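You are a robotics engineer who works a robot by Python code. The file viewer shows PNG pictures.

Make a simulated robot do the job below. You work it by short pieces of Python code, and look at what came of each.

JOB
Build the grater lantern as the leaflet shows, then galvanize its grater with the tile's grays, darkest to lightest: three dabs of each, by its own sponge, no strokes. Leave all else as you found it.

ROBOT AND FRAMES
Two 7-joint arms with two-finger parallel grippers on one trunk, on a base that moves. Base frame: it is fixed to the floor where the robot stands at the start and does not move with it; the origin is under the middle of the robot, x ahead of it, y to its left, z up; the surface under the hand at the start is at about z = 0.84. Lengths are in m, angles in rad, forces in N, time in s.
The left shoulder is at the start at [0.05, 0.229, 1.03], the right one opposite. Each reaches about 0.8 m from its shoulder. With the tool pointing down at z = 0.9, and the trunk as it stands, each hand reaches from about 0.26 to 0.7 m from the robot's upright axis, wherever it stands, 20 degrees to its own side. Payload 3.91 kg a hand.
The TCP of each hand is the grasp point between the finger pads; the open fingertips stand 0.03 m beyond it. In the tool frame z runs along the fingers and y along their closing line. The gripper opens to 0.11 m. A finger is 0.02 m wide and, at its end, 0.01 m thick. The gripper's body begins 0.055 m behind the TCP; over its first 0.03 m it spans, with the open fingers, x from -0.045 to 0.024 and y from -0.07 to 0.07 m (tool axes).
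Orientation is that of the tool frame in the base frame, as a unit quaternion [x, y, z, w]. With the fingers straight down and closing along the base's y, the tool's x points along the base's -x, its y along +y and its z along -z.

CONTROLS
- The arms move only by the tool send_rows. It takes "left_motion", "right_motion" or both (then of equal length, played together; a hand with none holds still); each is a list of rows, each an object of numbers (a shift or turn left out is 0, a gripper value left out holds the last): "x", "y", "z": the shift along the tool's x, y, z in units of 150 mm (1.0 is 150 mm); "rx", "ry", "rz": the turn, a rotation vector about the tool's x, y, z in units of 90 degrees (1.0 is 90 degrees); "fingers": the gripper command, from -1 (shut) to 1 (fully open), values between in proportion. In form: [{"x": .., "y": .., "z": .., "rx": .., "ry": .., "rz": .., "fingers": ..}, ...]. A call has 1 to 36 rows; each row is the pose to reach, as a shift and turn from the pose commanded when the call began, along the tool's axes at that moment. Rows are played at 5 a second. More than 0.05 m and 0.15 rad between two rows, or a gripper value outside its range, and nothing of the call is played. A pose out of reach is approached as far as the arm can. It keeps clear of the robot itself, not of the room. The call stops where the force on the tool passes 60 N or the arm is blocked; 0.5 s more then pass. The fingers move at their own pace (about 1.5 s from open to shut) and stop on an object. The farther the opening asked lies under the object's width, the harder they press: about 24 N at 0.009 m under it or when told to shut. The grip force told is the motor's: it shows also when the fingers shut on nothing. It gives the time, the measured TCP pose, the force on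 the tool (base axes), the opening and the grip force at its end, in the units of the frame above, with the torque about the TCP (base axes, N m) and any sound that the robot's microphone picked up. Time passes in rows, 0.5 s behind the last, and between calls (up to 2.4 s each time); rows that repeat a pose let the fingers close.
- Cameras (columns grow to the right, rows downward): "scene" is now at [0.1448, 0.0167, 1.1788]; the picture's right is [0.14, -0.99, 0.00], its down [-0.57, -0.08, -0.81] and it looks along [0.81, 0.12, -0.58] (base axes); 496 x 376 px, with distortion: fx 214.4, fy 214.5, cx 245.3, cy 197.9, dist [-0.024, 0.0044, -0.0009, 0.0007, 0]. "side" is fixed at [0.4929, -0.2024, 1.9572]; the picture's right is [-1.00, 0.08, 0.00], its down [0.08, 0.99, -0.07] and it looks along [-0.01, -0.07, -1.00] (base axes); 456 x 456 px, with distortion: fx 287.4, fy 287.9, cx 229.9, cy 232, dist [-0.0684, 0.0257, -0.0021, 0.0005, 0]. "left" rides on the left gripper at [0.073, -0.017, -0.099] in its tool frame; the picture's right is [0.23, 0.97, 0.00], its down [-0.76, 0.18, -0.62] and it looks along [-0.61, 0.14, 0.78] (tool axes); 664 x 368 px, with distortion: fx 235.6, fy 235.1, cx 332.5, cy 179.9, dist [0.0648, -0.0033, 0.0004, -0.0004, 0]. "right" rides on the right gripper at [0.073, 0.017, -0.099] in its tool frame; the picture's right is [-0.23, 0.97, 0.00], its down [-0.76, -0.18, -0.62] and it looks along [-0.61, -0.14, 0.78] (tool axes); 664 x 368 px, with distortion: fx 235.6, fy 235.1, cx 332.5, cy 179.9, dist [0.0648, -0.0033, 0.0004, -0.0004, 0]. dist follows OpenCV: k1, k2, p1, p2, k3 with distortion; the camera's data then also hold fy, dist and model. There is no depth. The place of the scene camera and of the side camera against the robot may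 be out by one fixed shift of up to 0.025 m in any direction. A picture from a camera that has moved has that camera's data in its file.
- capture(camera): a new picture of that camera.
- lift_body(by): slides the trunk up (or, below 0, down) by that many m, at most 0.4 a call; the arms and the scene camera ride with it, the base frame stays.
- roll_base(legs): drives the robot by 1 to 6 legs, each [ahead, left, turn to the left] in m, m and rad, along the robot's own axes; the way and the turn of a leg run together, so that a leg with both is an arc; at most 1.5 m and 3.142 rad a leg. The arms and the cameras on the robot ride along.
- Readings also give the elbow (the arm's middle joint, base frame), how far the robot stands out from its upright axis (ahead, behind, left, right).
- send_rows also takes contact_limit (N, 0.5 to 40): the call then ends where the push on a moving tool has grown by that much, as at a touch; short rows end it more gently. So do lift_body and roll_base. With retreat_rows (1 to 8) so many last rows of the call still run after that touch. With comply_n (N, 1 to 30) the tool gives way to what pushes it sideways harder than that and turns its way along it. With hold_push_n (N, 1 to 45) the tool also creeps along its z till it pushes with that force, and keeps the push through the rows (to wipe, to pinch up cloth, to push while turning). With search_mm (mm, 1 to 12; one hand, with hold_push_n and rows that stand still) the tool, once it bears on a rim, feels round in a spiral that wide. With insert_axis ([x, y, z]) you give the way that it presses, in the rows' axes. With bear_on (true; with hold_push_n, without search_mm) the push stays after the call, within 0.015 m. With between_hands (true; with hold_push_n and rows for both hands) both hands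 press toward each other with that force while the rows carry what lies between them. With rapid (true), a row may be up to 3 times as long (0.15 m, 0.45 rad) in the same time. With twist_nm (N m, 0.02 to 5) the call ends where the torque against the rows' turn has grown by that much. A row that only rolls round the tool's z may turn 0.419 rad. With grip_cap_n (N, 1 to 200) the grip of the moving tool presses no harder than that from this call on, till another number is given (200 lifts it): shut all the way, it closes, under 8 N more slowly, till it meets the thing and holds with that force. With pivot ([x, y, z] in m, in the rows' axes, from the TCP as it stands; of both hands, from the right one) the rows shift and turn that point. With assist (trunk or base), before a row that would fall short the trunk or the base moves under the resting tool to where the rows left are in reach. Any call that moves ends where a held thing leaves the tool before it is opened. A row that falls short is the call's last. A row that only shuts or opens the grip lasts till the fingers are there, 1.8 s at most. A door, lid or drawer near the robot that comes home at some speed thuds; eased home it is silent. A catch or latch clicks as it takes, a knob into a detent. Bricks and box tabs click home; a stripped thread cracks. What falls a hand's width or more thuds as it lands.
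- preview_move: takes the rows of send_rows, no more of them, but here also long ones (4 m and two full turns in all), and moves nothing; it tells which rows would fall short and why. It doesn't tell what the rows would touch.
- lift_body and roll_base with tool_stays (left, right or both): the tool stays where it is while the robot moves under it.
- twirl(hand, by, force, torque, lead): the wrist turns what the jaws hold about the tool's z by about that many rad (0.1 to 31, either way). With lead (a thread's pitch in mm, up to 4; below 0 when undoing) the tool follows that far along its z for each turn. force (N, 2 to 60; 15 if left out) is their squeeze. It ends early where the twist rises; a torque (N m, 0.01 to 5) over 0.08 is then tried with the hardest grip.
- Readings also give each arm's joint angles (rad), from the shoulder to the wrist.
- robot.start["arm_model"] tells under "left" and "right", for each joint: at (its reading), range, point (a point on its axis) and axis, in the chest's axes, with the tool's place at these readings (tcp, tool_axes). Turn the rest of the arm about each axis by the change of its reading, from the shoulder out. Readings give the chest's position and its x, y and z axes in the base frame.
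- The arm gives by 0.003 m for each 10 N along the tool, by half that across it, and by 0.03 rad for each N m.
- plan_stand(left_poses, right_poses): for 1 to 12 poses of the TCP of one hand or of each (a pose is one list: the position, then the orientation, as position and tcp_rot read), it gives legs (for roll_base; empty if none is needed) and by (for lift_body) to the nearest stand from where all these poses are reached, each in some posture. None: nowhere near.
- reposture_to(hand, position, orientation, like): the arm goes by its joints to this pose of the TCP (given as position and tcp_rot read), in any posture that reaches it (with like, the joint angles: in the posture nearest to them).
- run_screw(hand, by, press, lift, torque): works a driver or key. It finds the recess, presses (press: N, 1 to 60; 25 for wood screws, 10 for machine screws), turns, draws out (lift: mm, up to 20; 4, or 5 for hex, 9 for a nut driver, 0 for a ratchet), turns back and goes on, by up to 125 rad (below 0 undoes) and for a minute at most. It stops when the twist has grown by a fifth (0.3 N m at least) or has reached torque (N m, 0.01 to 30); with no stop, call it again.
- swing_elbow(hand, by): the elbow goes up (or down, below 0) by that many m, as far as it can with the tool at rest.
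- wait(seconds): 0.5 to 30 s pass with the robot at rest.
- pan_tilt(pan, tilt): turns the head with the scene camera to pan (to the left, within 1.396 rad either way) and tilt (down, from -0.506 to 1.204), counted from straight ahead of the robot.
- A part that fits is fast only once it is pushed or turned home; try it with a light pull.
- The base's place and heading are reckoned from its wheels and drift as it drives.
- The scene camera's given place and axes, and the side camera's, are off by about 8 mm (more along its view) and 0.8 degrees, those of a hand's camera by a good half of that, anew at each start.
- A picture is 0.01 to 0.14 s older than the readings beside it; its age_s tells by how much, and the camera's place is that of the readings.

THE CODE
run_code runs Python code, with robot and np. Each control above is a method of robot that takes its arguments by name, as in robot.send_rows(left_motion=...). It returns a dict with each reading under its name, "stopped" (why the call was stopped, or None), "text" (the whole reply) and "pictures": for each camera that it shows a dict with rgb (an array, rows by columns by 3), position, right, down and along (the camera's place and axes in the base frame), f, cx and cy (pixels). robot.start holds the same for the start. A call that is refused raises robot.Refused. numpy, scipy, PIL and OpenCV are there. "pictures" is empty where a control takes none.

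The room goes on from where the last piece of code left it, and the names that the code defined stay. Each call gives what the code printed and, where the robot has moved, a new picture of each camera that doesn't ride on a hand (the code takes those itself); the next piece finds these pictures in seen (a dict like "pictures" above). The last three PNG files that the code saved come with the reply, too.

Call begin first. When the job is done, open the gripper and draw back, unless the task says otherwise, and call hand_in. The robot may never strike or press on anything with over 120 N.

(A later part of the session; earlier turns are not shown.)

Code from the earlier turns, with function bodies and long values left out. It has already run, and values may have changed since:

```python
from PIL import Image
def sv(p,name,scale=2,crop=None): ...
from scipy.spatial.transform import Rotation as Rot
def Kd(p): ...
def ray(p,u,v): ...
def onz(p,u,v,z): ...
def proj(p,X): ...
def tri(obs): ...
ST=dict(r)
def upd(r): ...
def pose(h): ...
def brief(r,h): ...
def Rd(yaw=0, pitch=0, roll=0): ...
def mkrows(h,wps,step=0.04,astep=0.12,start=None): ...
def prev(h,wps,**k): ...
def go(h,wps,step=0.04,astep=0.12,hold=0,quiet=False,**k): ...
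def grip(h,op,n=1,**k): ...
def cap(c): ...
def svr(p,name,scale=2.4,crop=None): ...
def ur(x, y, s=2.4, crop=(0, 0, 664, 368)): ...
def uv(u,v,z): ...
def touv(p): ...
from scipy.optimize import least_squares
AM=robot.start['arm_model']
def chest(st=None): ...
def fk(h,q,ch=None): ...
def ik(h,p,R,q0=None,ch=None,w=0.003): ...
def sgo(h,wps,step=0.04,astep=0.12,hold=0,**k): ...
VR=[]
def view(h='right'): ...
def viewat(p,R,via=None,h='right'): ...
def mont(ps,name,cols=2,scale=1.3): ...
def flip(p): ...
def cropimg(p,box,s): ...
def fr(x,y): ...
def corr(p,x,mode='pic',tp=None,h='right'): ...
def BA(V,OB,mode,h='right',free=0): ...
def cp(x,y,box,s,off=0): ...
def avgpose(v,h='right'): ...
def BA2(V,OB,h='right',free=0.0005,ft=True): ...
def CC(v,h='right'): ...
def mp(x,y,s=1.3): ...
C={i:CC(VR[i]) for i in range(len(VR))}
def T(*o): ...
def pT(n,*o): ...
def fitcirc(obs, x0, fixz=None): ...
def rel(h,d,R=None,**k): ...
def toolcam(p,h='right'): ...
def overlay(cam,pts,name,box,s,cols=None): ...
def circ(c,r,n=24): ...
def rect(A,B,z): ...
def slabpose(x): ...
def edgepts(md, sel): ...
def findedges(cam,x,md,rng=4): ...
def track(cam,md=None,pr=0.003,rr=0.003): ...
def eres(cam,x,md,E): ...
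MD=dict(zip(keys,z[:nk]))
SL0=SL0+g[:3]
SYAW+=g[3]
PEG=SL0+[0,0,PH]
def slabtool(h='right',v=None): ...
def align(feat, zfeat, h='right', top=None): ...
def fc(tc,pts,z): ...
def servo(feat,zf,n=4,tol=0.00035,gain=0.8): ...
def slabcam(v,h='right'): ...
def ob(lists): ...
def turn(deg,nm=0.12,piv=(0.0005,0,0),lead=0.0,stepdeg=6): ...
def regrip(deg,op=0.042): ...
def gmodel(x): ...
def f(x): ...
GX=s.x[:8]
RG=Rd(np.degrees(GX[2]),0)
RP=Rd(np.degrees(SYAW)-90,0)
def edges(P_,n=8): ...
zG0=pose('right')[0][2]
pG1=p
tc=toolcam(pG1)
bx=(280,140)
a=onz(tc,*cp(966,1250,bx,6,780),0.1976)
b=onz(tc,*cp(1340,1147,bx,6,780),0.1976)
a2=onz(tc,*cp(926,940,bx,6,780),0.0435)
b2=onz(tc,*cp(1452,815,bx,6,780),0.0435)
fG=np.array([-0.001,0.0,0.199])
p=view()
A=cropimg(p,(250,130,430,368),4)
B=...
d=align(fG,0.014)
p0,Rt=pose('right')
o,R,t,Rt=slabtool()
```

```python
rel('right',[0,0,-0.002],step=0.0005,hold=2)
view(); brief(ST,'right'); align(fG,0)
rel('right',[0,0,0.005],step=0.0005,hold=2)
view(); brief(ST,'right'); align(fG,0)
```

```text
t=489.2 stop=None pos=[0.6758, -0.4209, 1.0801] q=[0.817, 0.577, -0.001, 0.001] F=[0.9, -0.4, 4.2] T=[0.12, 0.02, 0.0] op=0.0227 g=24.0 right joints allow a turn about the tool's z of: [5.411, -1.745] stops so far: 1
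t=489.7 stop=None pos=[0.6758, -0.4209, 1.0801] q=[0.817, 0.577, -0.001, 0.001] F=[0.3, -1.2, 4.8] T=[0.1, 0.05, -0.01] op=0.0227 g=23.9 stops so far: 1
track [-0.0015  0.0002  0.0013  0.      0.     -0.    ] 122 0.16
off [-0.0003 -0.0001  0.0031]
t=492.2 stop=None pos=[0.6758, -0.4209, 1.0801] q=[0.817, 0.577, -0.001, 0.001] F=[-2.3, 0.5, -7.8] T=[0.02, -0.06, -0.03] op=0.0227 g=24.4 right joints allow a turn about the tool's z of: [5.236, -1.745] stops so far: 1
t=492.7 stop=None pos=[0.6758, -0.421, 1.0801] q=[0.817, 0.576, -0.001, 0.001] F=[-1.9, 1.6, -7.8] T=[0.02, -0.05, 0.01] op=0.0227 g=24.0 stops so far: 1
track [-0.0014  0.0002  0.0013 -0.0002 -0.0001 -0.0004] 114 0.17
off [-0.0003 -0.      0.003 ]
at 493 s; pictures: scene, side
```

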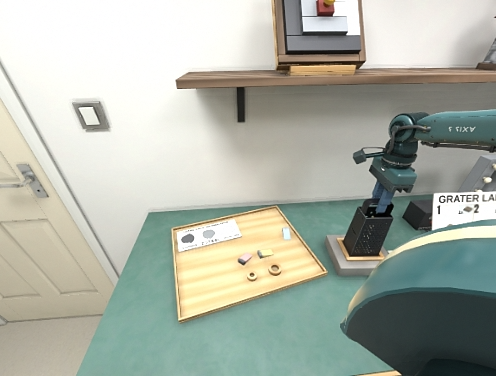

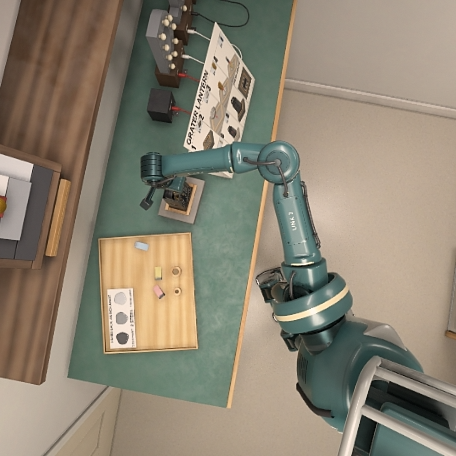

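```python
rel('right',[0,0,-0.003],step=0.001,hold=1)
grip('right',0.045,n=4)
rel('right',[0,0,0.05],step=0.01)
grip('right',0.11,n=3)
sgo('right',[(uv(0.76,-0.12,1.12),RP)])
nL=len(VR); view()
sgo('right',[(uv(0.76,0.0,1.08),Rd(-90,0)),(uv(0.78,0.07,1.0),Rd(-60,0))]); print(ST['right_joint angles'])
svr(VR[nL][0],'a.png')
r=upd(robot.lift_body(by=-0.06)); brief(r,'right')
```

```text
t=493.6 stop=None pos=[0.6758, -0.4209, 1.0801] q=[0.817, 0.576, -0.001, 0.001] F=[-1.6, 1.0, -1.5] T=[0.11, 0.03, -0.03] op=0.0227 g=23.6 right joints allow a turn about the tool's z of: [5.411, -1.745] stops so far: 1
t=495.0 stop=None pos=[0.6758, -0.4209, 1.0801] q=[0.817, 0.576, -0.001, 0.001] F=[0.1, 0.0, 0.3] T=[0.0, 0.02, -0.01] op=0.0452 g=0.1 right joints allow a turn about the tool's z of: [5.411, -1.745] stops so far: 1
t=496.6 stop=None pos=[0.6784, -0.4209, 1.1297] q=[0.817, 0.576, 0.0, 0.002] F=[1.0, 0.1, 0.3] T=[0.03, 0.01, 0.02] op=0.0452 g=0.1 right joints allow a turn about the tool's z of: [5.061, -1.745] stops so far: 1
t=498.2 stop=None pos=[0.6786, -0.421, 1.1293] q=[0.817, 0.576, -0.001, 0.001] F=[0.8, -1.4, -1.4] T=[0.02, 0.0, -0.01] op=0.1101 g=0.1 right joints allow a turn about the tool's z of: [5.061, -1.745] stops so far: 1
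t=499.5 stop=None pos=[0.7075, -0.3003, 1.1193] q=[0.817, 0.576, -0.002, 0.001] F=[-0.3, -0.1, 0.0] T=[0.01, 0.01, 0.02] op=0.1101 g=0.1 right joints allow a turn about the tool's z of: [3.84, -2.094] stops so far: 1
t=502.2 stop=None pos=[0.7759, -0.1182, 1.0007] q=[0.498, 0.867, 0.004, -0.002] F=[-0.9, 0.1, -0.2] T=[0.03, -0.03, 0.01] op=0.1101 g=0.0 right joints allow a turn about the tool's z of: [4.538, -1.571] stops so far: 1
[0.794, 1.122, -0.787, 1.635, -1.871, 1.642, -1.37]
t=503.5 stop=None pos=[0.7748, -0.1187, 0.9411] q=[0.499, 0.867, 0.003, -0.001] F=[0.6, 0.5, -0.1] T=[0.02, 0.02, -0.01] op=0.1101 g=0.1 stops so far: 1
at 503 s; pictures: scene, side, a.png
```

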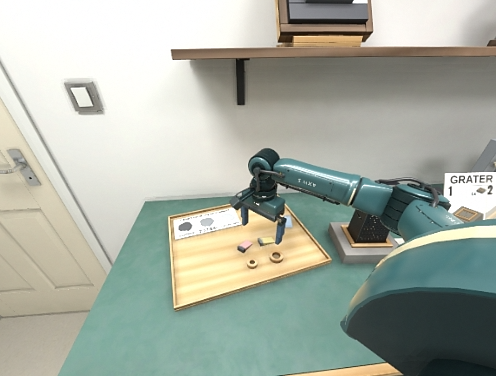

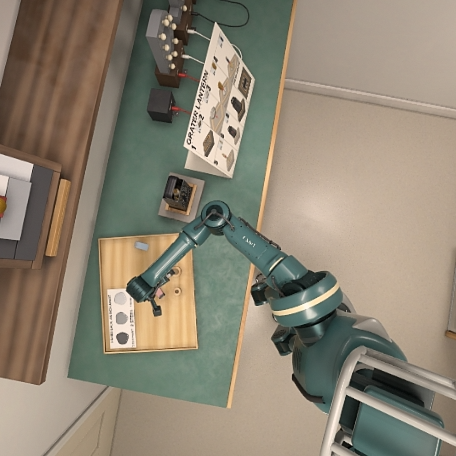

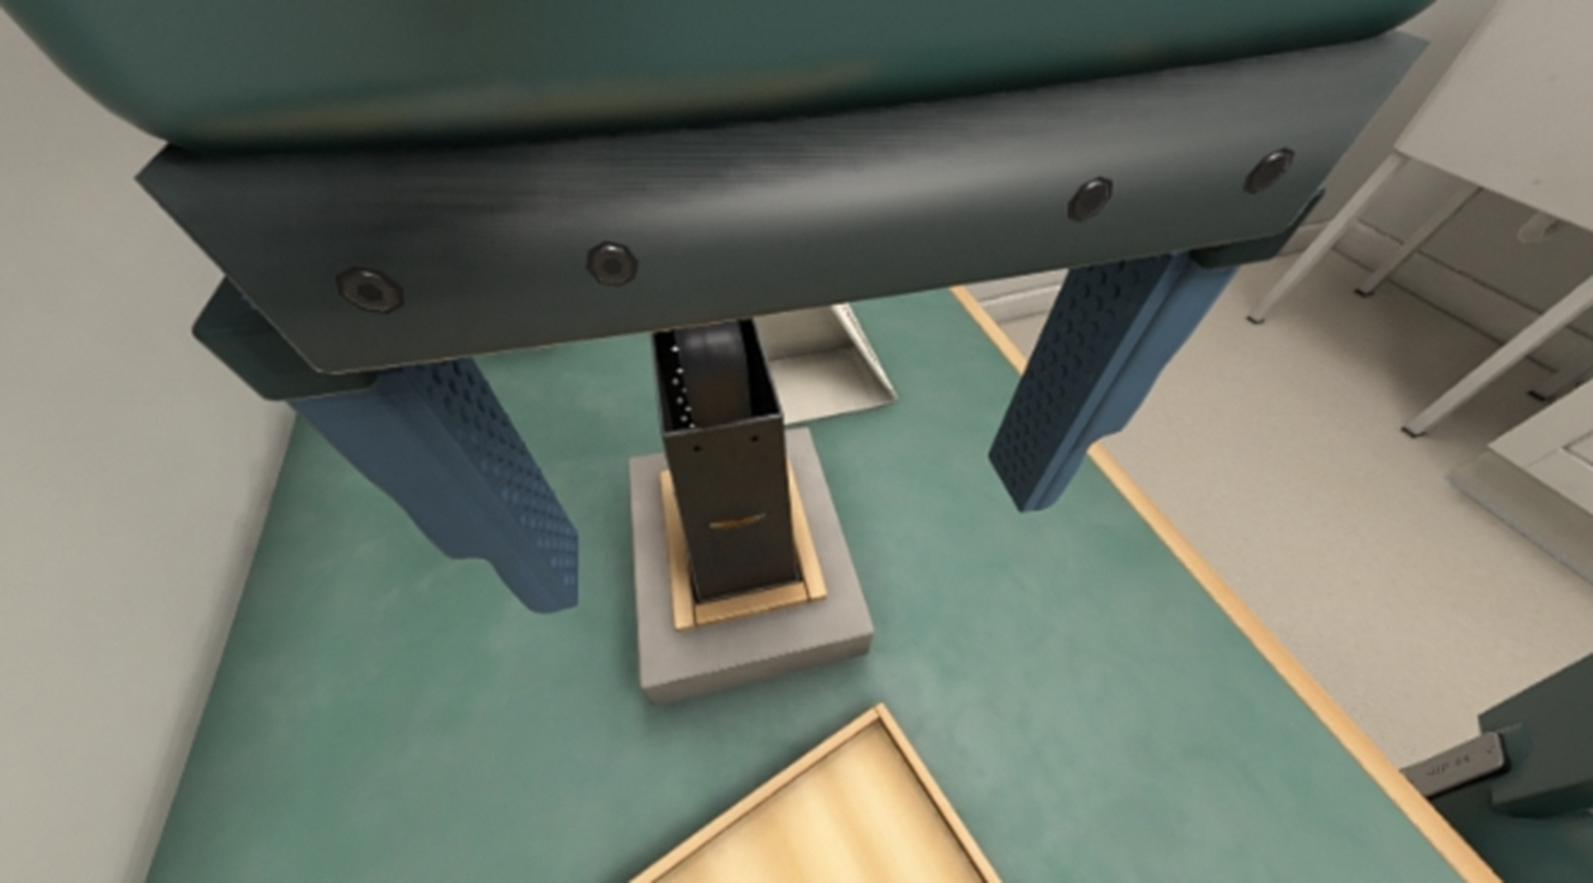

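```python
n0=len(VR); print(n0)
viewat(uv(0.79,0.09,0.92),Rd(-90,0))
viewat(uv(0.76,0.09,0.92),Rd(-10,0))
viewat(uv(0.87,-0.02,0.93),Rd(-30,0),via=[(uv(0.83,0.03,0.95),Rd(-20,0))])
viewat(uv(0.89,-0.01,0.93),Rd(-150,0))
mont([v[0] for v in VR[n0:]],'a.png')
```

```text
122
122 [0.7895 0.0895 0.921 ] elbow [ 0.6046 -0.1442  1.0959] [0.764, 1.016, -0.757, 1.552, -1.967, 1.644, -0.862]
123 [0.7616 0.0914 0.9198] elbow [ 0.5986 -0.1585  1.1164] [0.792, 1.103, -0.878, 1.682, -1.894, 1.576, -2.147]
124 [ 0.8694 -0.0218  0.9301] elbow [ 0.6034 -0.1609  1.1318] [0.885, 1.121, -0.829, 1.176, -1.869, 1.559, -2.318]
125 [ 0.8892 -0.0084  0.9295] elbow [ 0.6165 -0.1315  1.1078] [0.902, 0.997, -0.702, 1.042, -2.009, 1.628, -0.291]
at 515 s; pictures: scene, side, a.png
```

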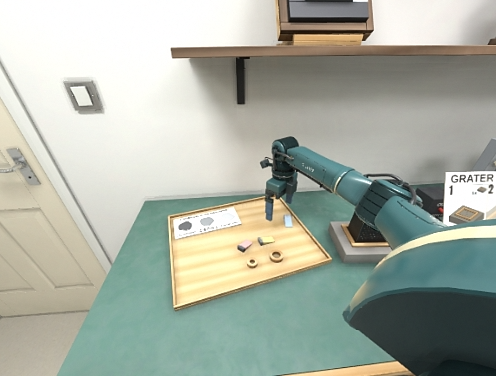

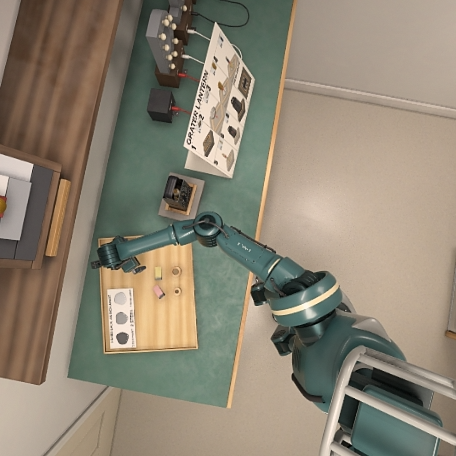

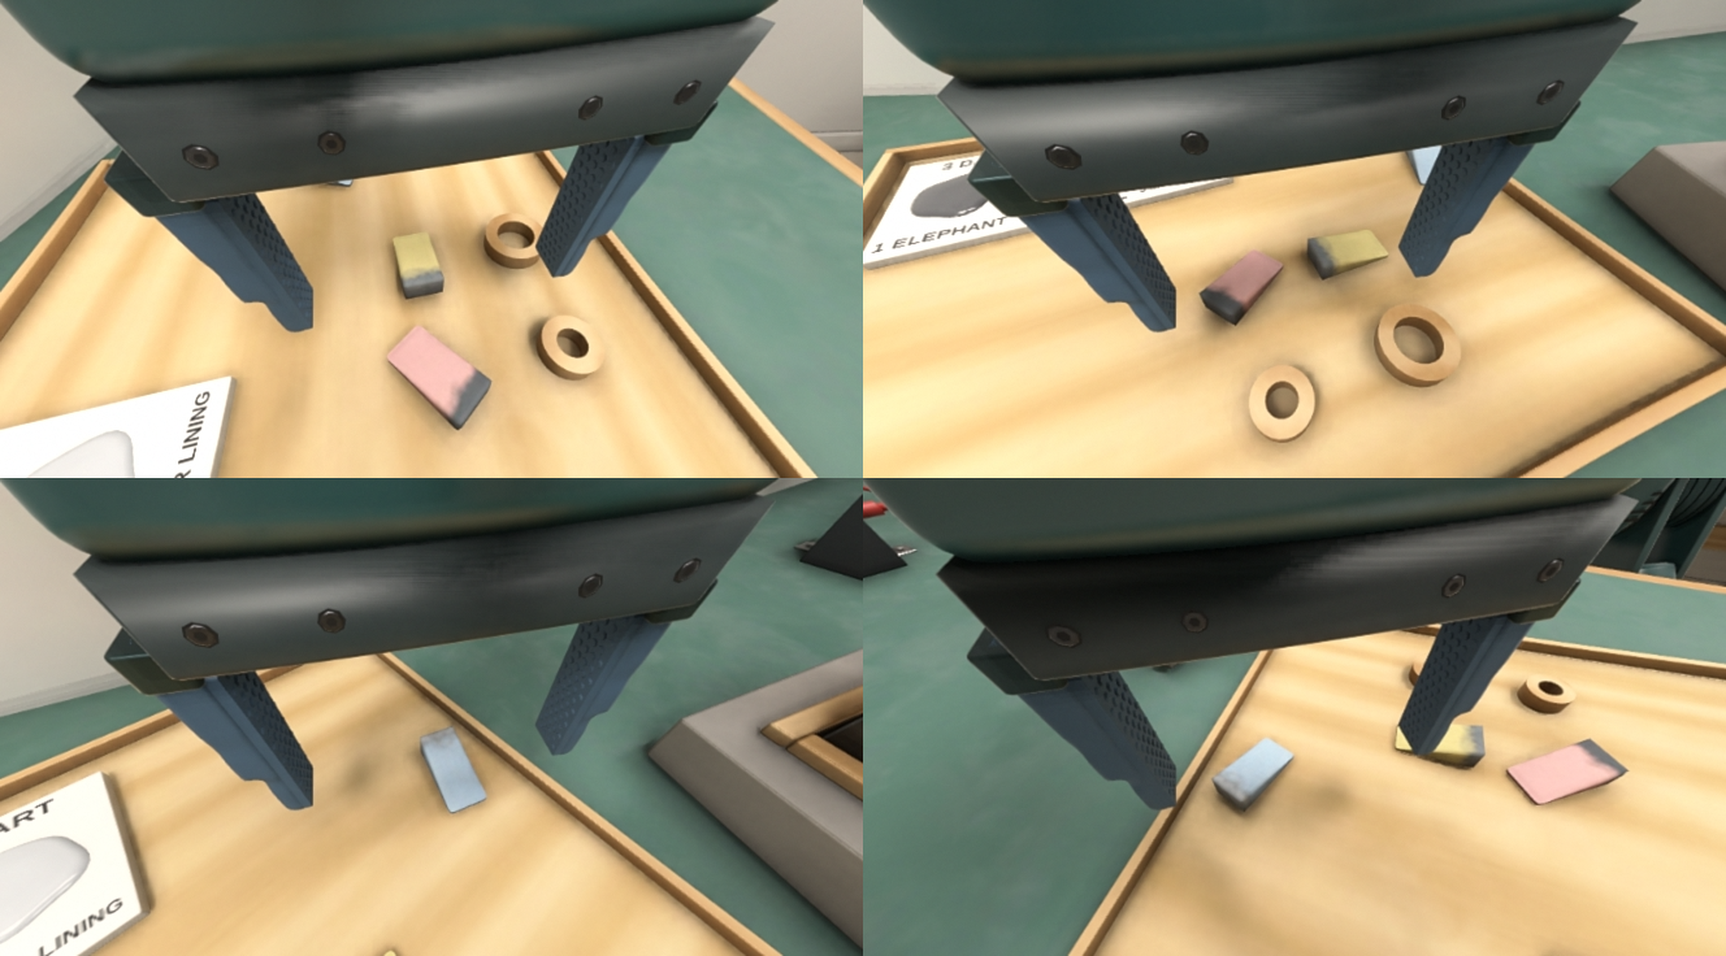

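```python
for i in range(len(VR)): C[i]=CC(VR[i])
SB={'a':(122,(290,170)),'b':(122,(290,240)),'c':(123,(250,170)),'d':(123,(330,150)),'e':(124,(300,175)),'f':(125,(255,180)),'g':(125,(490,180))}
def sc(k): i,b=SB[k]; return cropimg(VR[i][0],(*b,b[0]+100,b[1]+95),8)
Image.fromarray(np.vstack([np.hstack([sc('a'),sc('b')]),np.hstack([sc('c'),sc('d')])])).save('a.png')
Image.fromarray(np.vstack([np.hstack([sc('e'),sc('f')]),np.hstack([sc('g'),sc('g')*0])])).save('b.png')
```

```text
at 515 s; pictures: a.png, b.png
```

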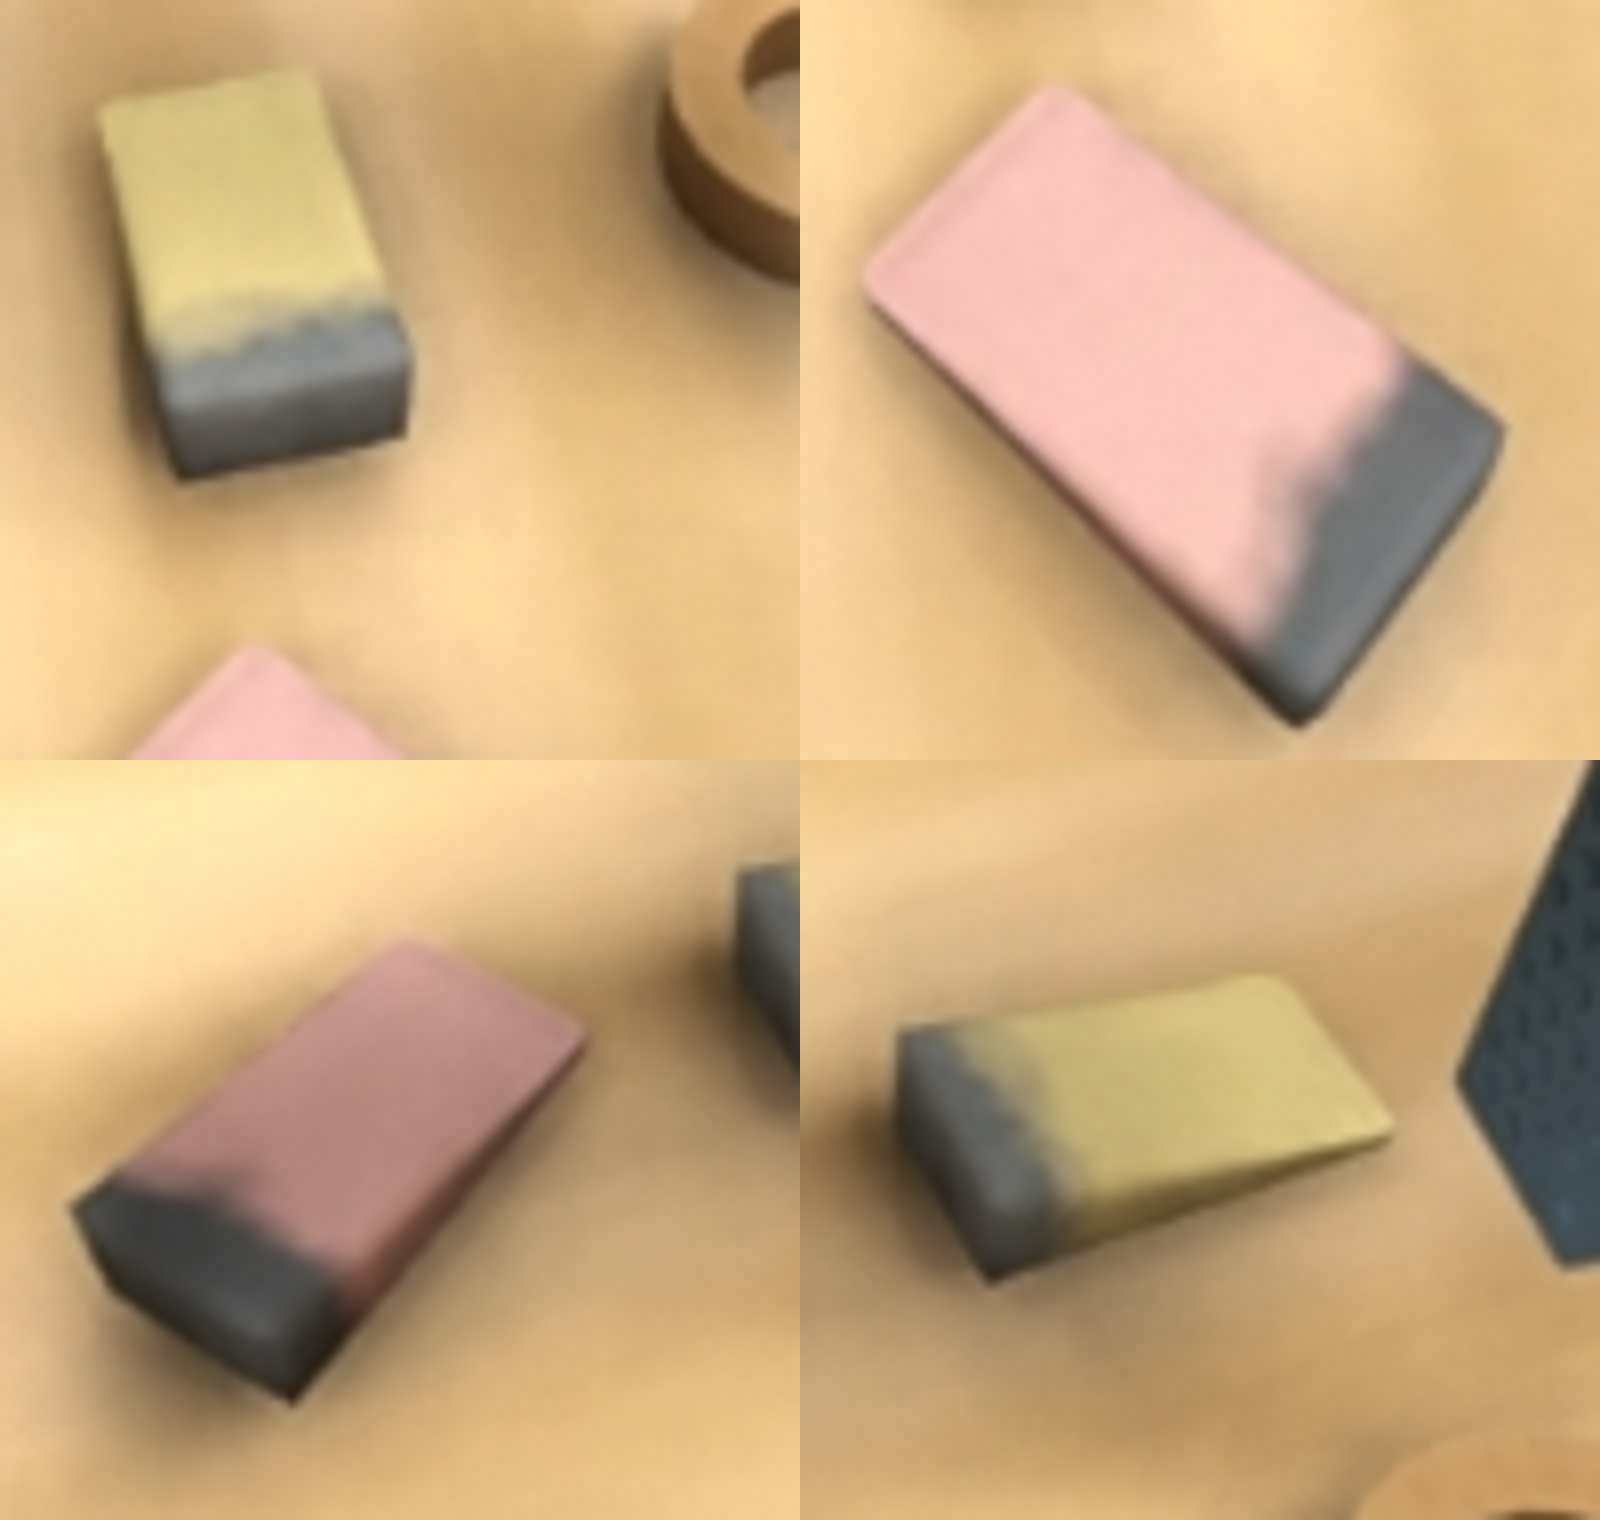

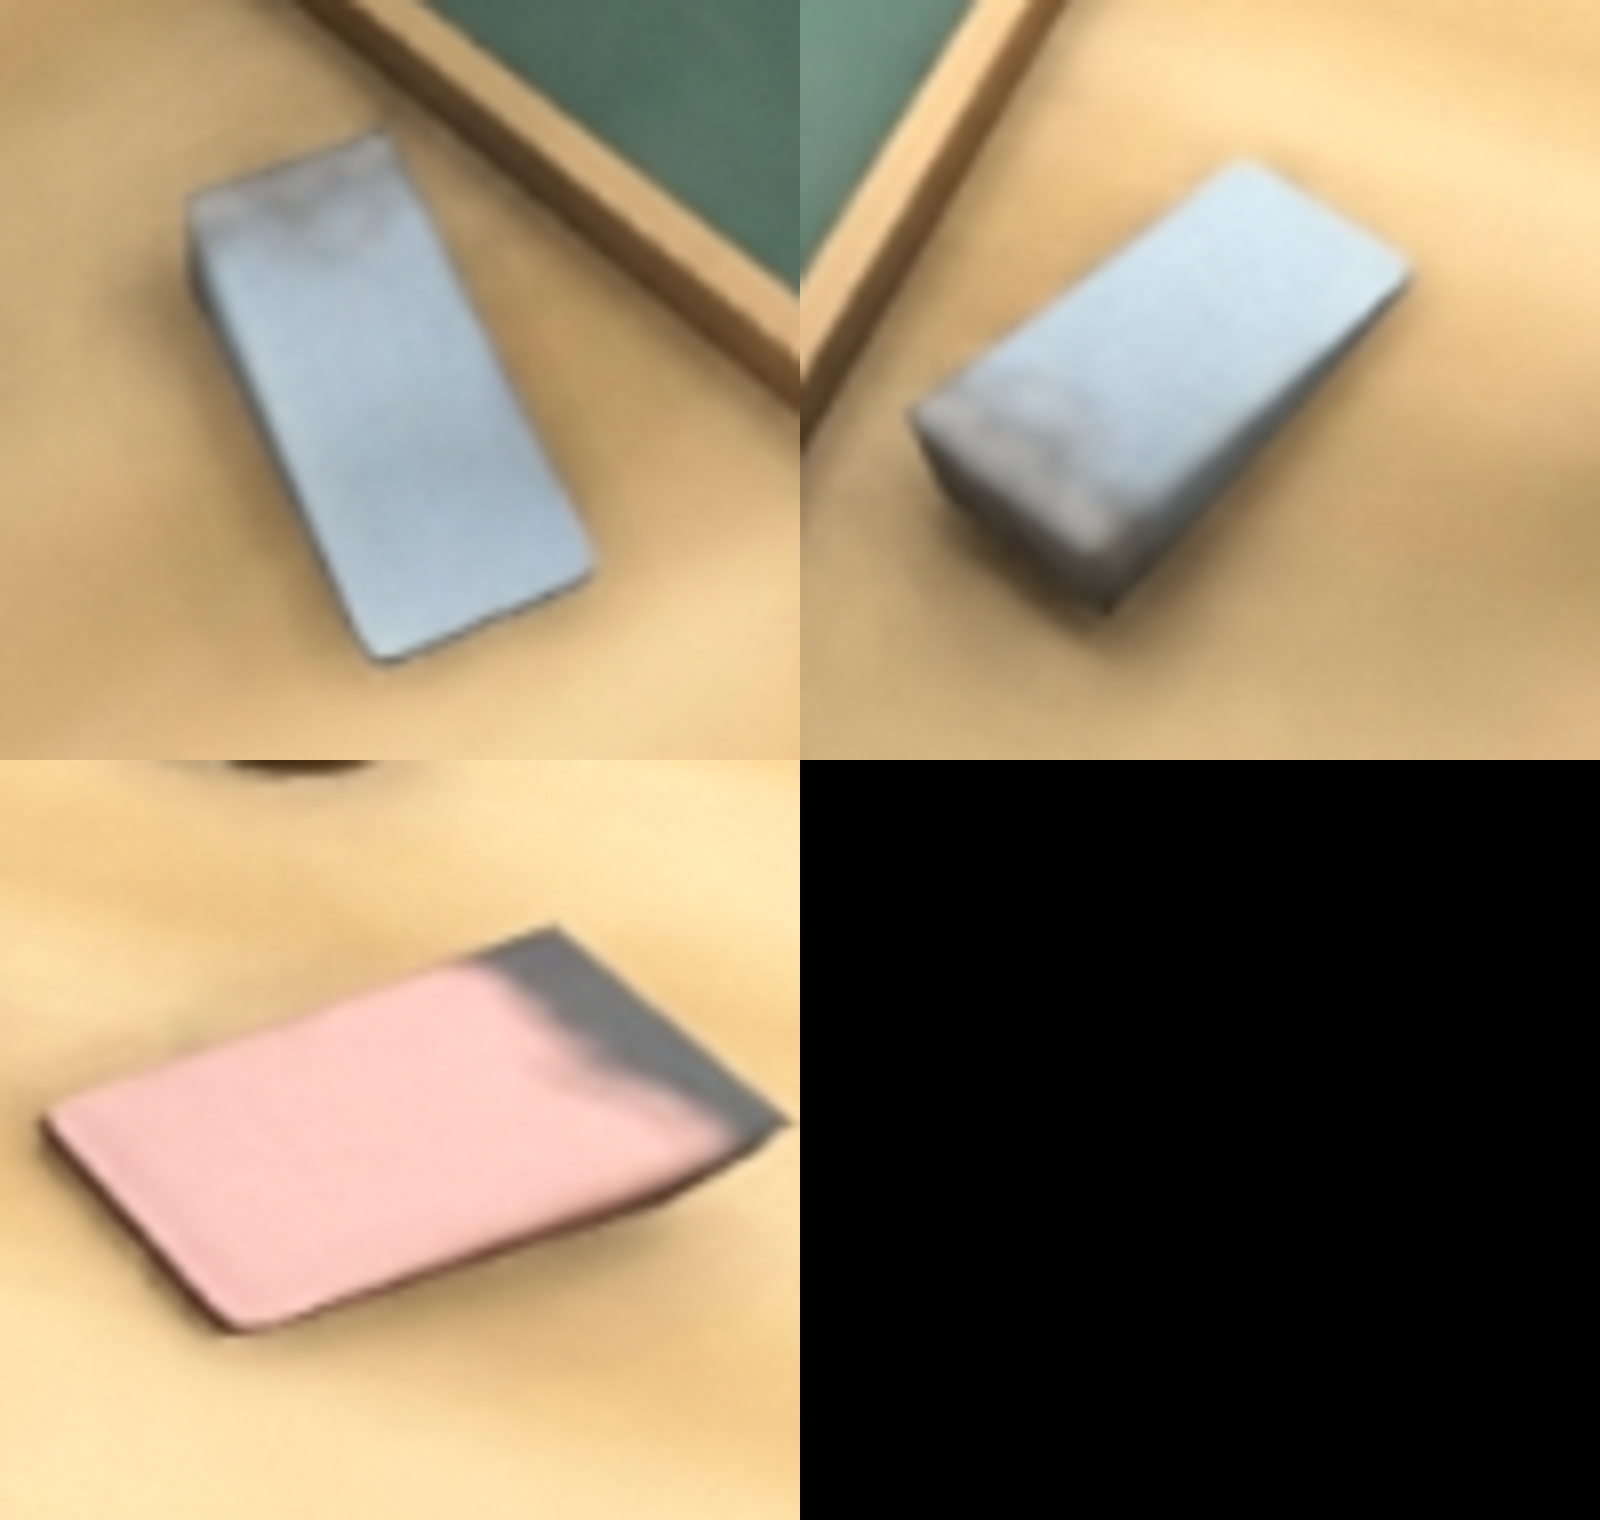

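```python
def wedge(sh):
    L,W,H,h,dl=sh; w=W/2
    return dict(nP=[0,w,h],nM=[0,-w,h],tP=[L+dl,w,H],tM=[L+dl,-w,H],bP=[L,w,0],bM=[L,-w,0],zP=[0,w,0],zM=[0,-w,0])
OFF={'a':(0,0),'b':(800,0),'c':(0,760),'d':(800,760),'e':(0,0),'f':(800,0),'g':(0,760)}
WO=[('yellow','a',dict(nP=(312,65),nM=(97,105),bP=(408,437),bM=(182,485),tP=(413,355))),
('yellow','d',dict(nP=(1398,1130),nM=(1275,970),bP=(993,1285),bM=(897,1115),tM=(897,1030))),
('pink','b',dict(nP=(1058,80),nM=(860,280),tP=(1508,428),bM=(1300,730))),
('pink','c',dict(nP=(592,1035),nM=(405,932),tM=(68,1208),bM=(110,1285),bP=(296,1408))),
('pink','g',dict(nP=(40,1115),nM=(240,1335),tP=(555,922),tM=(795,1123))),
('blue','e',dict(nP=(375,665),nM=(602,568),tP=(188,197),tM=(385,127))),
('blue','f',dict(nP=(1418,268),nM=(1243,152),tM=(905,410),bP=(1108,620),bM=(948,505)))]
SN=['pink','yellow','blue']
def f(x):
    Wm=wedge(x[:5]); res=[]; D=x[15:].reshape(4,3)
    for n,k,d in WO:
        i,b=SB[k]; px,py,yw=x[6+3*SN.index(n):][:3]
        for c,q in d.items():
            X=Rot.from_euler('z',yw).apply(Wm[c])+[px,py,x[5]]+D[i-122]
            res+=list((proj(C[i],X)[0]-cp(q[0]-OFF[k][0],q[1]-OFF[k][1],b,8))/0.6)
    return np.r_[res,D.ravel()/0.0007]
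x0=np.r_[0.045,0.025,0.016,0.003,0,0.846,0.81,-0.09,2.1,0.79,-0.17,1.6,0.82,-0.25,0.2,np.zeros(12)]
s=least_squares(f,x0,x_scale=0.001); SH=s.x[:5]; ZF=s.x[5]; SP={n:s.x[6+3*i:9+3*i].copy() for i,n in enumerate(SN)}
print(SH,ZF,np.std(s.fun))
for n in SN: print(n,SP[n],np.degrees(SP[n][2]),'thin',touv(np.r_[SP[n][:2],0]))
PUD={}
for n,o in dict(pink=[(20,mp(383,220)),(22,mp(393,745)),(23,mp(1270,788)),(107,mp(386,231)),(109,mp(383,719)),(110,mp(1333,694))],yellow=[(20,mp(427,237)),(22,mp(444,736)),(23,mp(1329,799)),(107,mp(435,231)),(109,mp(438,712))],blue=[(20,mp(474,255)),(22,mp(492,728)),(23,mp(1391,810)),(107,mp(483,230)),(110,mp(1433,742))]).items(): PUD[n]=pT(n,*o)
print('tile corner',pT('tile',(122,mp(232,377)),(124,mp(146,912)),(23,mp(1431,861))))
print('ring',touv(onz(C[123],*mp(1282,402),0.858)),touv(onz(C[123],*mp(1418,343),0.858)))
```

```text
[0.0485 0.0237 0.0158 0.0023 0.0001] 0.8476024051186343 0.8830375207109328
pink [ 0.8083 -0.0971  2.1739] 124.55661345559993 thin [0.8078 0.1013 0.    ]
yellow [ 0.7905 -0.1711  1.5702] 89.96643282477943 thin [0.8084 0.0252 0.    ]
blue [ 0.8243 -0.2462 -0.3371] -19.314233406437396 thin [ 0.8594 -0.0395  0.    ]
pink [0.8969 0.3149 0.854 ] [0.0019, 0.0008, 0.0002, 0.0007, 0.0002, 0.0006]
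yellow [0.9134 0.2407 0.8543] [0.0003, 0.001, 0.0011, 0.0009, 0.0007]
blue [0.9288 0.1697 0.8566] [0.0004, 0.0011, 0.0021, 0.0026, 0.0018]
tile [0.8923 0.1206 0.8493] [0.0016, 0.0011, 0.0026]
tile corner [ 0.8949 -0.0989  0.8493]
ring [0.7202 0.1053 0.858 ] [0.7361 0.0332 0.858 ]
at 515 s; pictures: none, as the robot has not moved
```

```python
ZF=0.847
def Rs(az): return Rot.from_euler('z',az)
# sponge frame: x=a (thin->thick), y=b, z=up; origin at thin end, floor level
def graspT(theta=45,s=-1,a0=0.024,clear=0.0015):
    th=np.radians(theta); zt=np.array([np.sin(th),0,-np.cos(th)]); up=np.array([np.cos(th),0,np.sin(th)])
    xt=up*s; yt=np.cross(zt,xt); R=Rot.from_matrix(np.c_[xt,yt,zt])
    tipc=np.array([a0,0,clear])+0.01*up
    return tipc-0.03*zt,R
FACE=np.array([SH[0],0,SH[2]/2])
def tcp_from(origin,Rsp,G): return origin+Rsp.apply(G[0]),Rsp*G[1]
def tcp_face(facept,Rsp,G): return tcp_from(facept-Rsp.apply(FACE),Rsp,G)
def pickpose(n,G): return tcp_from(np.r_[SP[n][:2],ZF],Rs(SP[n][2]),G)
def Rload(azdeg): return Rs(np.radians(azdeg))*Rot.from_euler('y',90,degrees=True)   # a down; sponge top faces azimuth azdeg
RSL=Rs(SYAW)
LEAN=np.arctan((0.0320-0.0255)/0.153)
def facept(b,z): return SL0+RSL.apply([-(0.0320-(z-0.883)*np.tan(LEAN)),b,z-SL0[2]])
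def Rdab(roll=0): return RSL*Rot.from_euler('y',LEAN)*Rot.from_euler('x',roll,degrees=True)
def boxd(Pts,c,R,hs):
    q=np.abs(R.inv().apply(Pts-c))-hs
    return np.linalg.norm(np.maximum(q,0),axis=1)+np.minimum(q.max(1),0)
RU=Rs(np.radians(-14))
def obstacles():
    Rl=Rs(np.radians(-17.6)); lo=np.array([0.4857,-0.4861,0.84]); 
    return {'lantern':(np.r_[SL0[:2],0.975],RSL,np.array([0.033,0.044,0.097])),'slab':(np.r_[SL0[:2],0.865],RSL,np.array([0.07,0.085,0.026])),
     'leaflet':(lo+Rl.apply([0.064,-0.216,0.137]),Rl*Rot.from_euler('y',25,degrees=True),np.array([0.005,0.216,0.152])),
     'leafback':(lo+Rl.apply([0.16,-0.216,0.137]),Rl,np.array([0.035,0.216,0.137])),
     'table':(uv(0.8,-0.4,0.807),RU,np.array([0.355,0.93,0.05])),'wall':(uv(1.16,0,1.2),RU,np.array([0.1,2,1])),'shelf':(uv(0.96,-0.4,1.36),RU,np.array([0.1,0.66,0.012]))}
OBS=obstacles()
def bodypts(h,q,p=None,R=None,ch=None):
    p_,R_,pts=fk(h,q,ch); p=p_ if p is None else p; R=R_ if R is None else R
    L={}
    t=np.linspace(0,1,8)[:,None]
    L['upper']=(pts[1]+(pts[3]-pts[1])*t,0.06); L['fore']=(pts[3]+(pts[5]-pts[3])*t,0.047)
    L['wrist']=(p+R.apply([[0,0,-0.19],[0,0,-0.16],[0,0,-0.13]]),0.043)
    L['body']=(p+R.apply([[x,y,z] for x in(-0.024,0.024) for y in(-0.07,-0.035,0,0.035,0.07) for z in(-0.055,-0.11)]+[[-0.045,y,z] for y in(-0.022,0.022) for z in(-0.055,-0.11)]),0.0)
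    L['cam']=(p+R.apply([[0.08,0.019*(1 if h=='right' else -1),-0.108]]),0.027)
    return L
def clear(h,q,p=None,R=None,ch=None):
    L=bodypts(h,q,p,R,ch); out=[]
    for k,(P_,r) in L.items():
        for o,b in OBS.items(): out.append((round(float(boxd(P_,*b).min()-r),3),k,o))
    return sorted(out)[:3]
def iks(h,p,R,dz=0,n=14,seed=0):
    c,Rc=chest(); ch=(c+[0,0,dz],Rc); rs=np.random.RandomState(seed); rg=np.array(AM[h]['range']); out=[]
    for i in range(n):
        q0=np.array([rs.uniform(0.3,2.2),rs.uniform(0.6,1.9),rs.uniform(-1.8,-0.3),1.3,rs.uniform(-2.5,0),rs.uniform(0.5,1.8),rs.uniform(-2.5,2.5)])
        q,e=ik(h,p,R,q0,ch,w=0.001)
        if e<0.001: out.append((q,touv(fk(h,q,ch)[2][3]),clear(h,q,ch=ch)))
    return sorted(out,key=lambda o:o[1][2])
print(ST['chest position'])
for s_ in(-1,1):
  G=graspT(45,s_)
  for n in SN:
    p,R=pickpose(n,G); o=iks('right',p,R,dz=-0.03,n=8); print(s_,n,touv(p),len(o))
    for k in o[::3]: print('   ',k[0].round(2),k[1].round(2),k[2][:2])
```

```text
[0.2106, 0.1078, 1.21]
-1 pink [0.8004 0.1078 0.8768] 7
    [ 0.89  0.81 -0.7   0.79 -1.4   1.81  1.18] [ 0.62 -0.08  1.05] [(0.013, 'cam', 'table'), (0.042, 'body', 'table')]
    [ 1.07  0.9  -1.21  0.79 -1.04  1.66  1.12] [ 0.63 -0.09  1.09] [(0.013, 'cam', 'table'), (0.042, 'body', 'table')]
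    [ 1.36  0.9  -1.89  0.79 -0.6   1.52  1.  ] [ 0.65 -0.08  1.13] [(0.013, 'cam', 'table'), (0.042, 'body', 'table')]
-1 yellow [0.806  0.0348 0.8768] 7
    [ 0.54  1.24 -0.72  1.2  -0.97  1.25  1.54] [ 0.57 -0.2   1.09] [(0.01, 'fore', 'lantern'), (0.013, 'cam', 'table')]
    [ 0.86  1.31 -1.21  1.2  -0.76  1.16  1.45] [ 0.58 -0.2   1.12] [(0.01, 'fore', 'lantern'), (0.013, 'cam', 'table')]
    [ 1.15  1.32 -1.6   1.2  -0.63  1.11  1.39] [ 0.59 -0.2   1.14] [(0.011, 'fore', 'lantern'), (0.013, 'cam', 'table')]
-1 blue [ 0.8692 -0.0404  0.8768] 8
    [ 0.63  1.43 -1.08  1.75 -2.66  0.89 -1.64] [ 0.56 -0.23  1.14] [(0.013, 'cam', 'table'), (0.042, 'body', 'table')]
    [ 0.76  1.44 -1.22  1.75 -2.65  0.88 -1.62] [ 0.56 -0.23  1.14] [(0.013, 'cam', 'table'), (0.042, 'body', 'table')]
    [ 0.92  1.45 -1.41  1.74 -2.65  0.87 -1.59] [ 0.56 -0.23  1.15] [(0.013, 'cam', 'table'), (0.042, 'body', 'table')]
1 pink [0.8004 0.1078 0.8768] 7
    [ 0.87  0.79 -0.63  0.79 -1.46  1.83 -1.96] [ 0.62 -0.08  1.05] [(0.027, 'body', 'table'), (0.069, 'wrist', 'table')]
    [ 0.99  0.87 -1.02  0.79 -1.17  1.71 -1.99] [ 0.63 -0.09  1.07] [(0.027, 'body', 'table'), (0.069, 'wrist', 'table')]
    [ 1.21  0.91 -1.53  0.79 -0.84  1.59 -2.07] [ 0.64 -0.09  1.11] [(0.027, 'body', 'table'), (0.069, 'wrist', 'table')]
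1 yellow [0.806  0.0348 0.8768] 7
    [ 0.34  1.1  -0.31  1.2  -1.21  1.39 -1.53] [ 0.56 -0.19  1.05] [(0.015, 'fore', 'lantern'), (0.027, 'body', 'table')]
    [ 0.65  1.27 -0.91  1.2  -0.88  1.21 -1.64] [ 0.57 -0.2   1.1 ] [(0.01, 'fore', 'lantern'), (0.027, 'body', 'table')]
    [ 0.94  1.31 -1.31  1.2  -0.73  1.14 -1.71] [ 0.58 -0.2   1.13] [(0.01, 'fore', 'lantern'), (0.027, 'body', 'table')]
1 blue [ 0.8692 -0.0404  0.8768] 8
    [ 0.32  1.39 -0.73  1.75 -2.66  0.92  1.43] [ 0.55 -0.24  1.12] [(0.027, 'body', 'table'), (0.061, 'body', 'slab')]
    [ 0.68  1.44 -1.14  1.75 -2.66  0.89  1.51] [ 0.56 -0.23  1.14] [(0.027, 'body', 'table'), (0.061, 'body', 'slab')]
    [ 0.96  1.45 -1.45  1.75  0.49 -0.87 -1.59] [ 0.56 -0.23  1.15] [(0.027, 'body', 'table'), (0.061, 'body', 'slab')]
at 515 s; pictures: none, as the robot has not moved
```

```python
G=graspT(45,1); print(G[1].inv().apply(FACE-G[0]))
def iks(h,p,R,dc=(0,0,0),n=8,seed=0):
    c,Rc=chest(); ch=(c+np.array(dc),Rc); rs=np.random.RandomState(seed); out=[]
    for i in range(n):
        q0=np.array([rs.uniform(0.3,2.2),rs.uniform(0.6,1.9),rs.uniform(-1.8,-0.3),1.3,rs.uniform(-2.5,0),rs.uniform(0.5,1.8),rs.uniform(-2.5,2.5)])
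        q,e=ik(h,p,R,q0,ch,w=0.001)
        if e<0.001: out.append((q,touv(fk(h,q,ch)[2][3]),clear(h,q,ch=ch)))
    return sorted(out,key=lambda o:o[1][2])
dc=uv(0,0.09,-0.03)
poses={'pick '+n:pickpose(n,G) for n in SN}
for n in SN: poses['load '+n]=tcp_face(np.r_[PUD[n][:2],0.853],Rload(0),G)
for b,z_ in((0.024,0.935),(-0.024,0.995)):
    for roll in(0,-40): poses[f'dab {b} {z_} {roll}']=tcp_face(facept(b,z_),Rdab(roll),G)
for k,(p,R) in poses.items():
    o=iks('right',p,R,dc,n=6); print(k,touv(p),touv(R.apply([0,0,1])),len(o))
    for k in o[:1]+o[-1:]: print('   ',k[0].round(2),k[1].round(2),k[2][:3])
```

```text
[0.0118 0.     0.0428]
pick pink [0.8004 0.1078 0.8768] [-0.5301  0.468  -0.7071] 5
    [ 0.79  0.93 -0.59  0.76 -1.43  1.9  -2.11] [ 0.61 -0.03  1.06] [(0.027, 'body', 'table'), (0.069, 'wrist', 'table'), (0.107, 'fore', 'table')]
    [ 1.16  1.05 -1.51  0.76 -0.85  1.68 -2.22] [ 0.62 -0.04  1.11] [(0.027, 'body', 'table'), (0.069, 'wrist', 'table'), (0.107, 'fore', 'table')]
pick yellow [0.806  0.0348 0.8768] [-0.1707  0.6862 -0.7071] 5
    [ 0.19  1.16 -0.12  1.04 -1.18  1.53 -1.72] [ 0.54 -0.13  1.06] [(0.027, 'body', 'table'), (0.046, 'fore', 'lantern'), (0.069, 'wrist', 'table')]
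    [ 0.85  1.39 -1.3   1.04 -0.62  1.29 -1.91] [ 0.57 -0.13  1.14] [(0.027, 'body', 'table'), (0.041, 'fore', 'lantern'), (0.069, 'wrist', 'table')]
pick blue [ 0.8692 -0.0404  0.8768] [ 0.7041 -0.0655 -0.7071] 6
    [ 1.25  1.61 -1.82  1.68 -2.62  0.63  1.49] [ 0.53 -0.17  1.17] [(0.027, 'body', 'table'), (0.061, 'body', 'slab'), (0.069, 'wrist', 'table')]
    [ 0.54  1.62 -1.14  1.68 -2.63  0.61  1.54] [ 0.53 -0.17  1.18] [(0.027, 'body', 'table'), (0.061, 'body', 'slab'), (0.069, 'wrist', 'table')]
load pink [0.9181 0.3202 0.8916] [-0.6861 -0.1711 -0.7071] 0
load yellow [0.9346 0.246  0.8916] [-0.6861 -0.1711 -0.7071] 0
load blue [0.95   0.175  0.8916] [-0.6861 -0.1711 -0.7071] 0
dab 0.024 0.935 0 [ 0.6942 -0.2157  0.9585] [ 0.6733 -0.0653 -0.7365] 6
    [ 1.64  2.48 -1.85  1.97 -1.94  0.66  0.34] [ 0.27 -0.22  1.16] [(0.026, 'cam', 'lantern'), (0.054, 'body', 'lantern'), (0.076, 'body', 'leaflet')]
    [ 0.45  2.31 -1.63  1.97 -1.09 -0.24  0.11] [ 0.41 -0.16  1.35] [(0.026, 'cam', 'lantern'), (0.054, 'body', 'lantern'), (0.075, 'body', 'leaflet')]
dab 0.024 0.935 -40 [ 0.6953 -0.2017  0.9534] [ 0.6364 -0.5184 -0.5712] 0
dab -0.024 0.995 0 [ 0.6921 -0.2637  1.0185] [ 0.6733 -0.0653 -0.7365] 6
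    [ 1.65  2.5  -1.64  1.85 -1.67  0.82  0.06] [ 0.27 -0.21  1.16] [(0.038, 'body', 'leaflet'), (0.052, 'body', 'lantern'), (0.057, 'body', 'leafback')]
    [ 0.76  2.45 -1.64  1.85 -0.4   0.16 -0.72] [ 0.34 -0.18  1.34] [(0.038, 'body', 'leaflet'), (0.052, 'body', 'lantern'), (0.057, 'body', 'leafback')]
dab -0.024 0.995 -40 [ 0.6932 -0.2497  1.0134] [ 0.6364 -0.5184 -0.5712] 6
    [ 1.47  2.42 -1.76  2.13 -2.64  0.95  0.55] [ 0.29 -0.22  1.2 ] [(0.048, 'cam', 'lantern'), (0.052, 'body', 'lantern'), (0.079, 'wrist', 'lantern')]
    [ 0.89  2.37 -1.61  2.13 -2.76  0.76  1.08] [ 0.34 -0.2   1.31] [(0.048, 'cam', 'lantern'), (0.052, 'body', 'lantern'), (0.079, 'wrist', 'lantern')]
at 515 s; pictures: none, as the robot has not moved
```

```python
sgo('right',[(uv(0.80,0.0,1.03),Rd(-90,0))])
r=upd(robot.roll_base(legs=[[0.032,0.051,0]])); print(r['text'].split('robot x')[1])
r=upd(robot.lift_body(by=-0.03)); print(ST['chest position'])
sgo('right',[(uv(0.76,-0.09,1.05),Rd(-110,5))])
view(); o,R,t,Rt=slabtool(); print(touv(o-SL0))
overlay(CC(VR[-1]),[edges(R.apply(rect(MD['Ao'],MD['Bo'],MD['hf']))+o),edges(R.apply(rect(MD['As'],MD['Bs'],0))+o)],'a.png',(220,120,450,300),5);
```

```text
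t=517.4 stop=None pos=[0.7773, -0.1942, 1.0315] q=[0.708, 0.707, -0.002, 0.0] F=[-0.6, -0.1, 0.8] T=[-0.01, -0.02, 0.0] op=0.1101 g=0.0 right joints allow a turn about the tool's z of: [4.014, -1.92] stops so far: 1
, y, heading: [0.2235, 0.1665, 0.354]
stands out: [0.497, 0.295, 0.529, 0.582]
chest position: [0.2234, 0.1658, 1.2095]
chest axes: [[0.9382, 0.3461, -0.0002], [-0.3461, 0.9382, -0.0004], [0.0, 0.0005, 1.0]]
head pan, tilt: [-0.7, 0.6]
stops so far: 1
[0.2224, 0.1662, 1.1796]
t=521.3 stop=None pos=[0.7163, -0.2703, 1.0491] q=[0.819, 0.572, -0.035, 0.023] F=[-0.4, 0.4, 0.3] T=[0.01, -0.03, -0.06] op=0.1101 g=0.0 right joints allow a turn about the tool's z of: [3.84, -2.094] stops so far: 1
track [-0.0005  0.0014  0.0013  0.0003  0.0003 -0.0004] 151 0.21
[-0.0008  0.0012  0.0013]
at 522 s; pictures: scene, side, a.png
```

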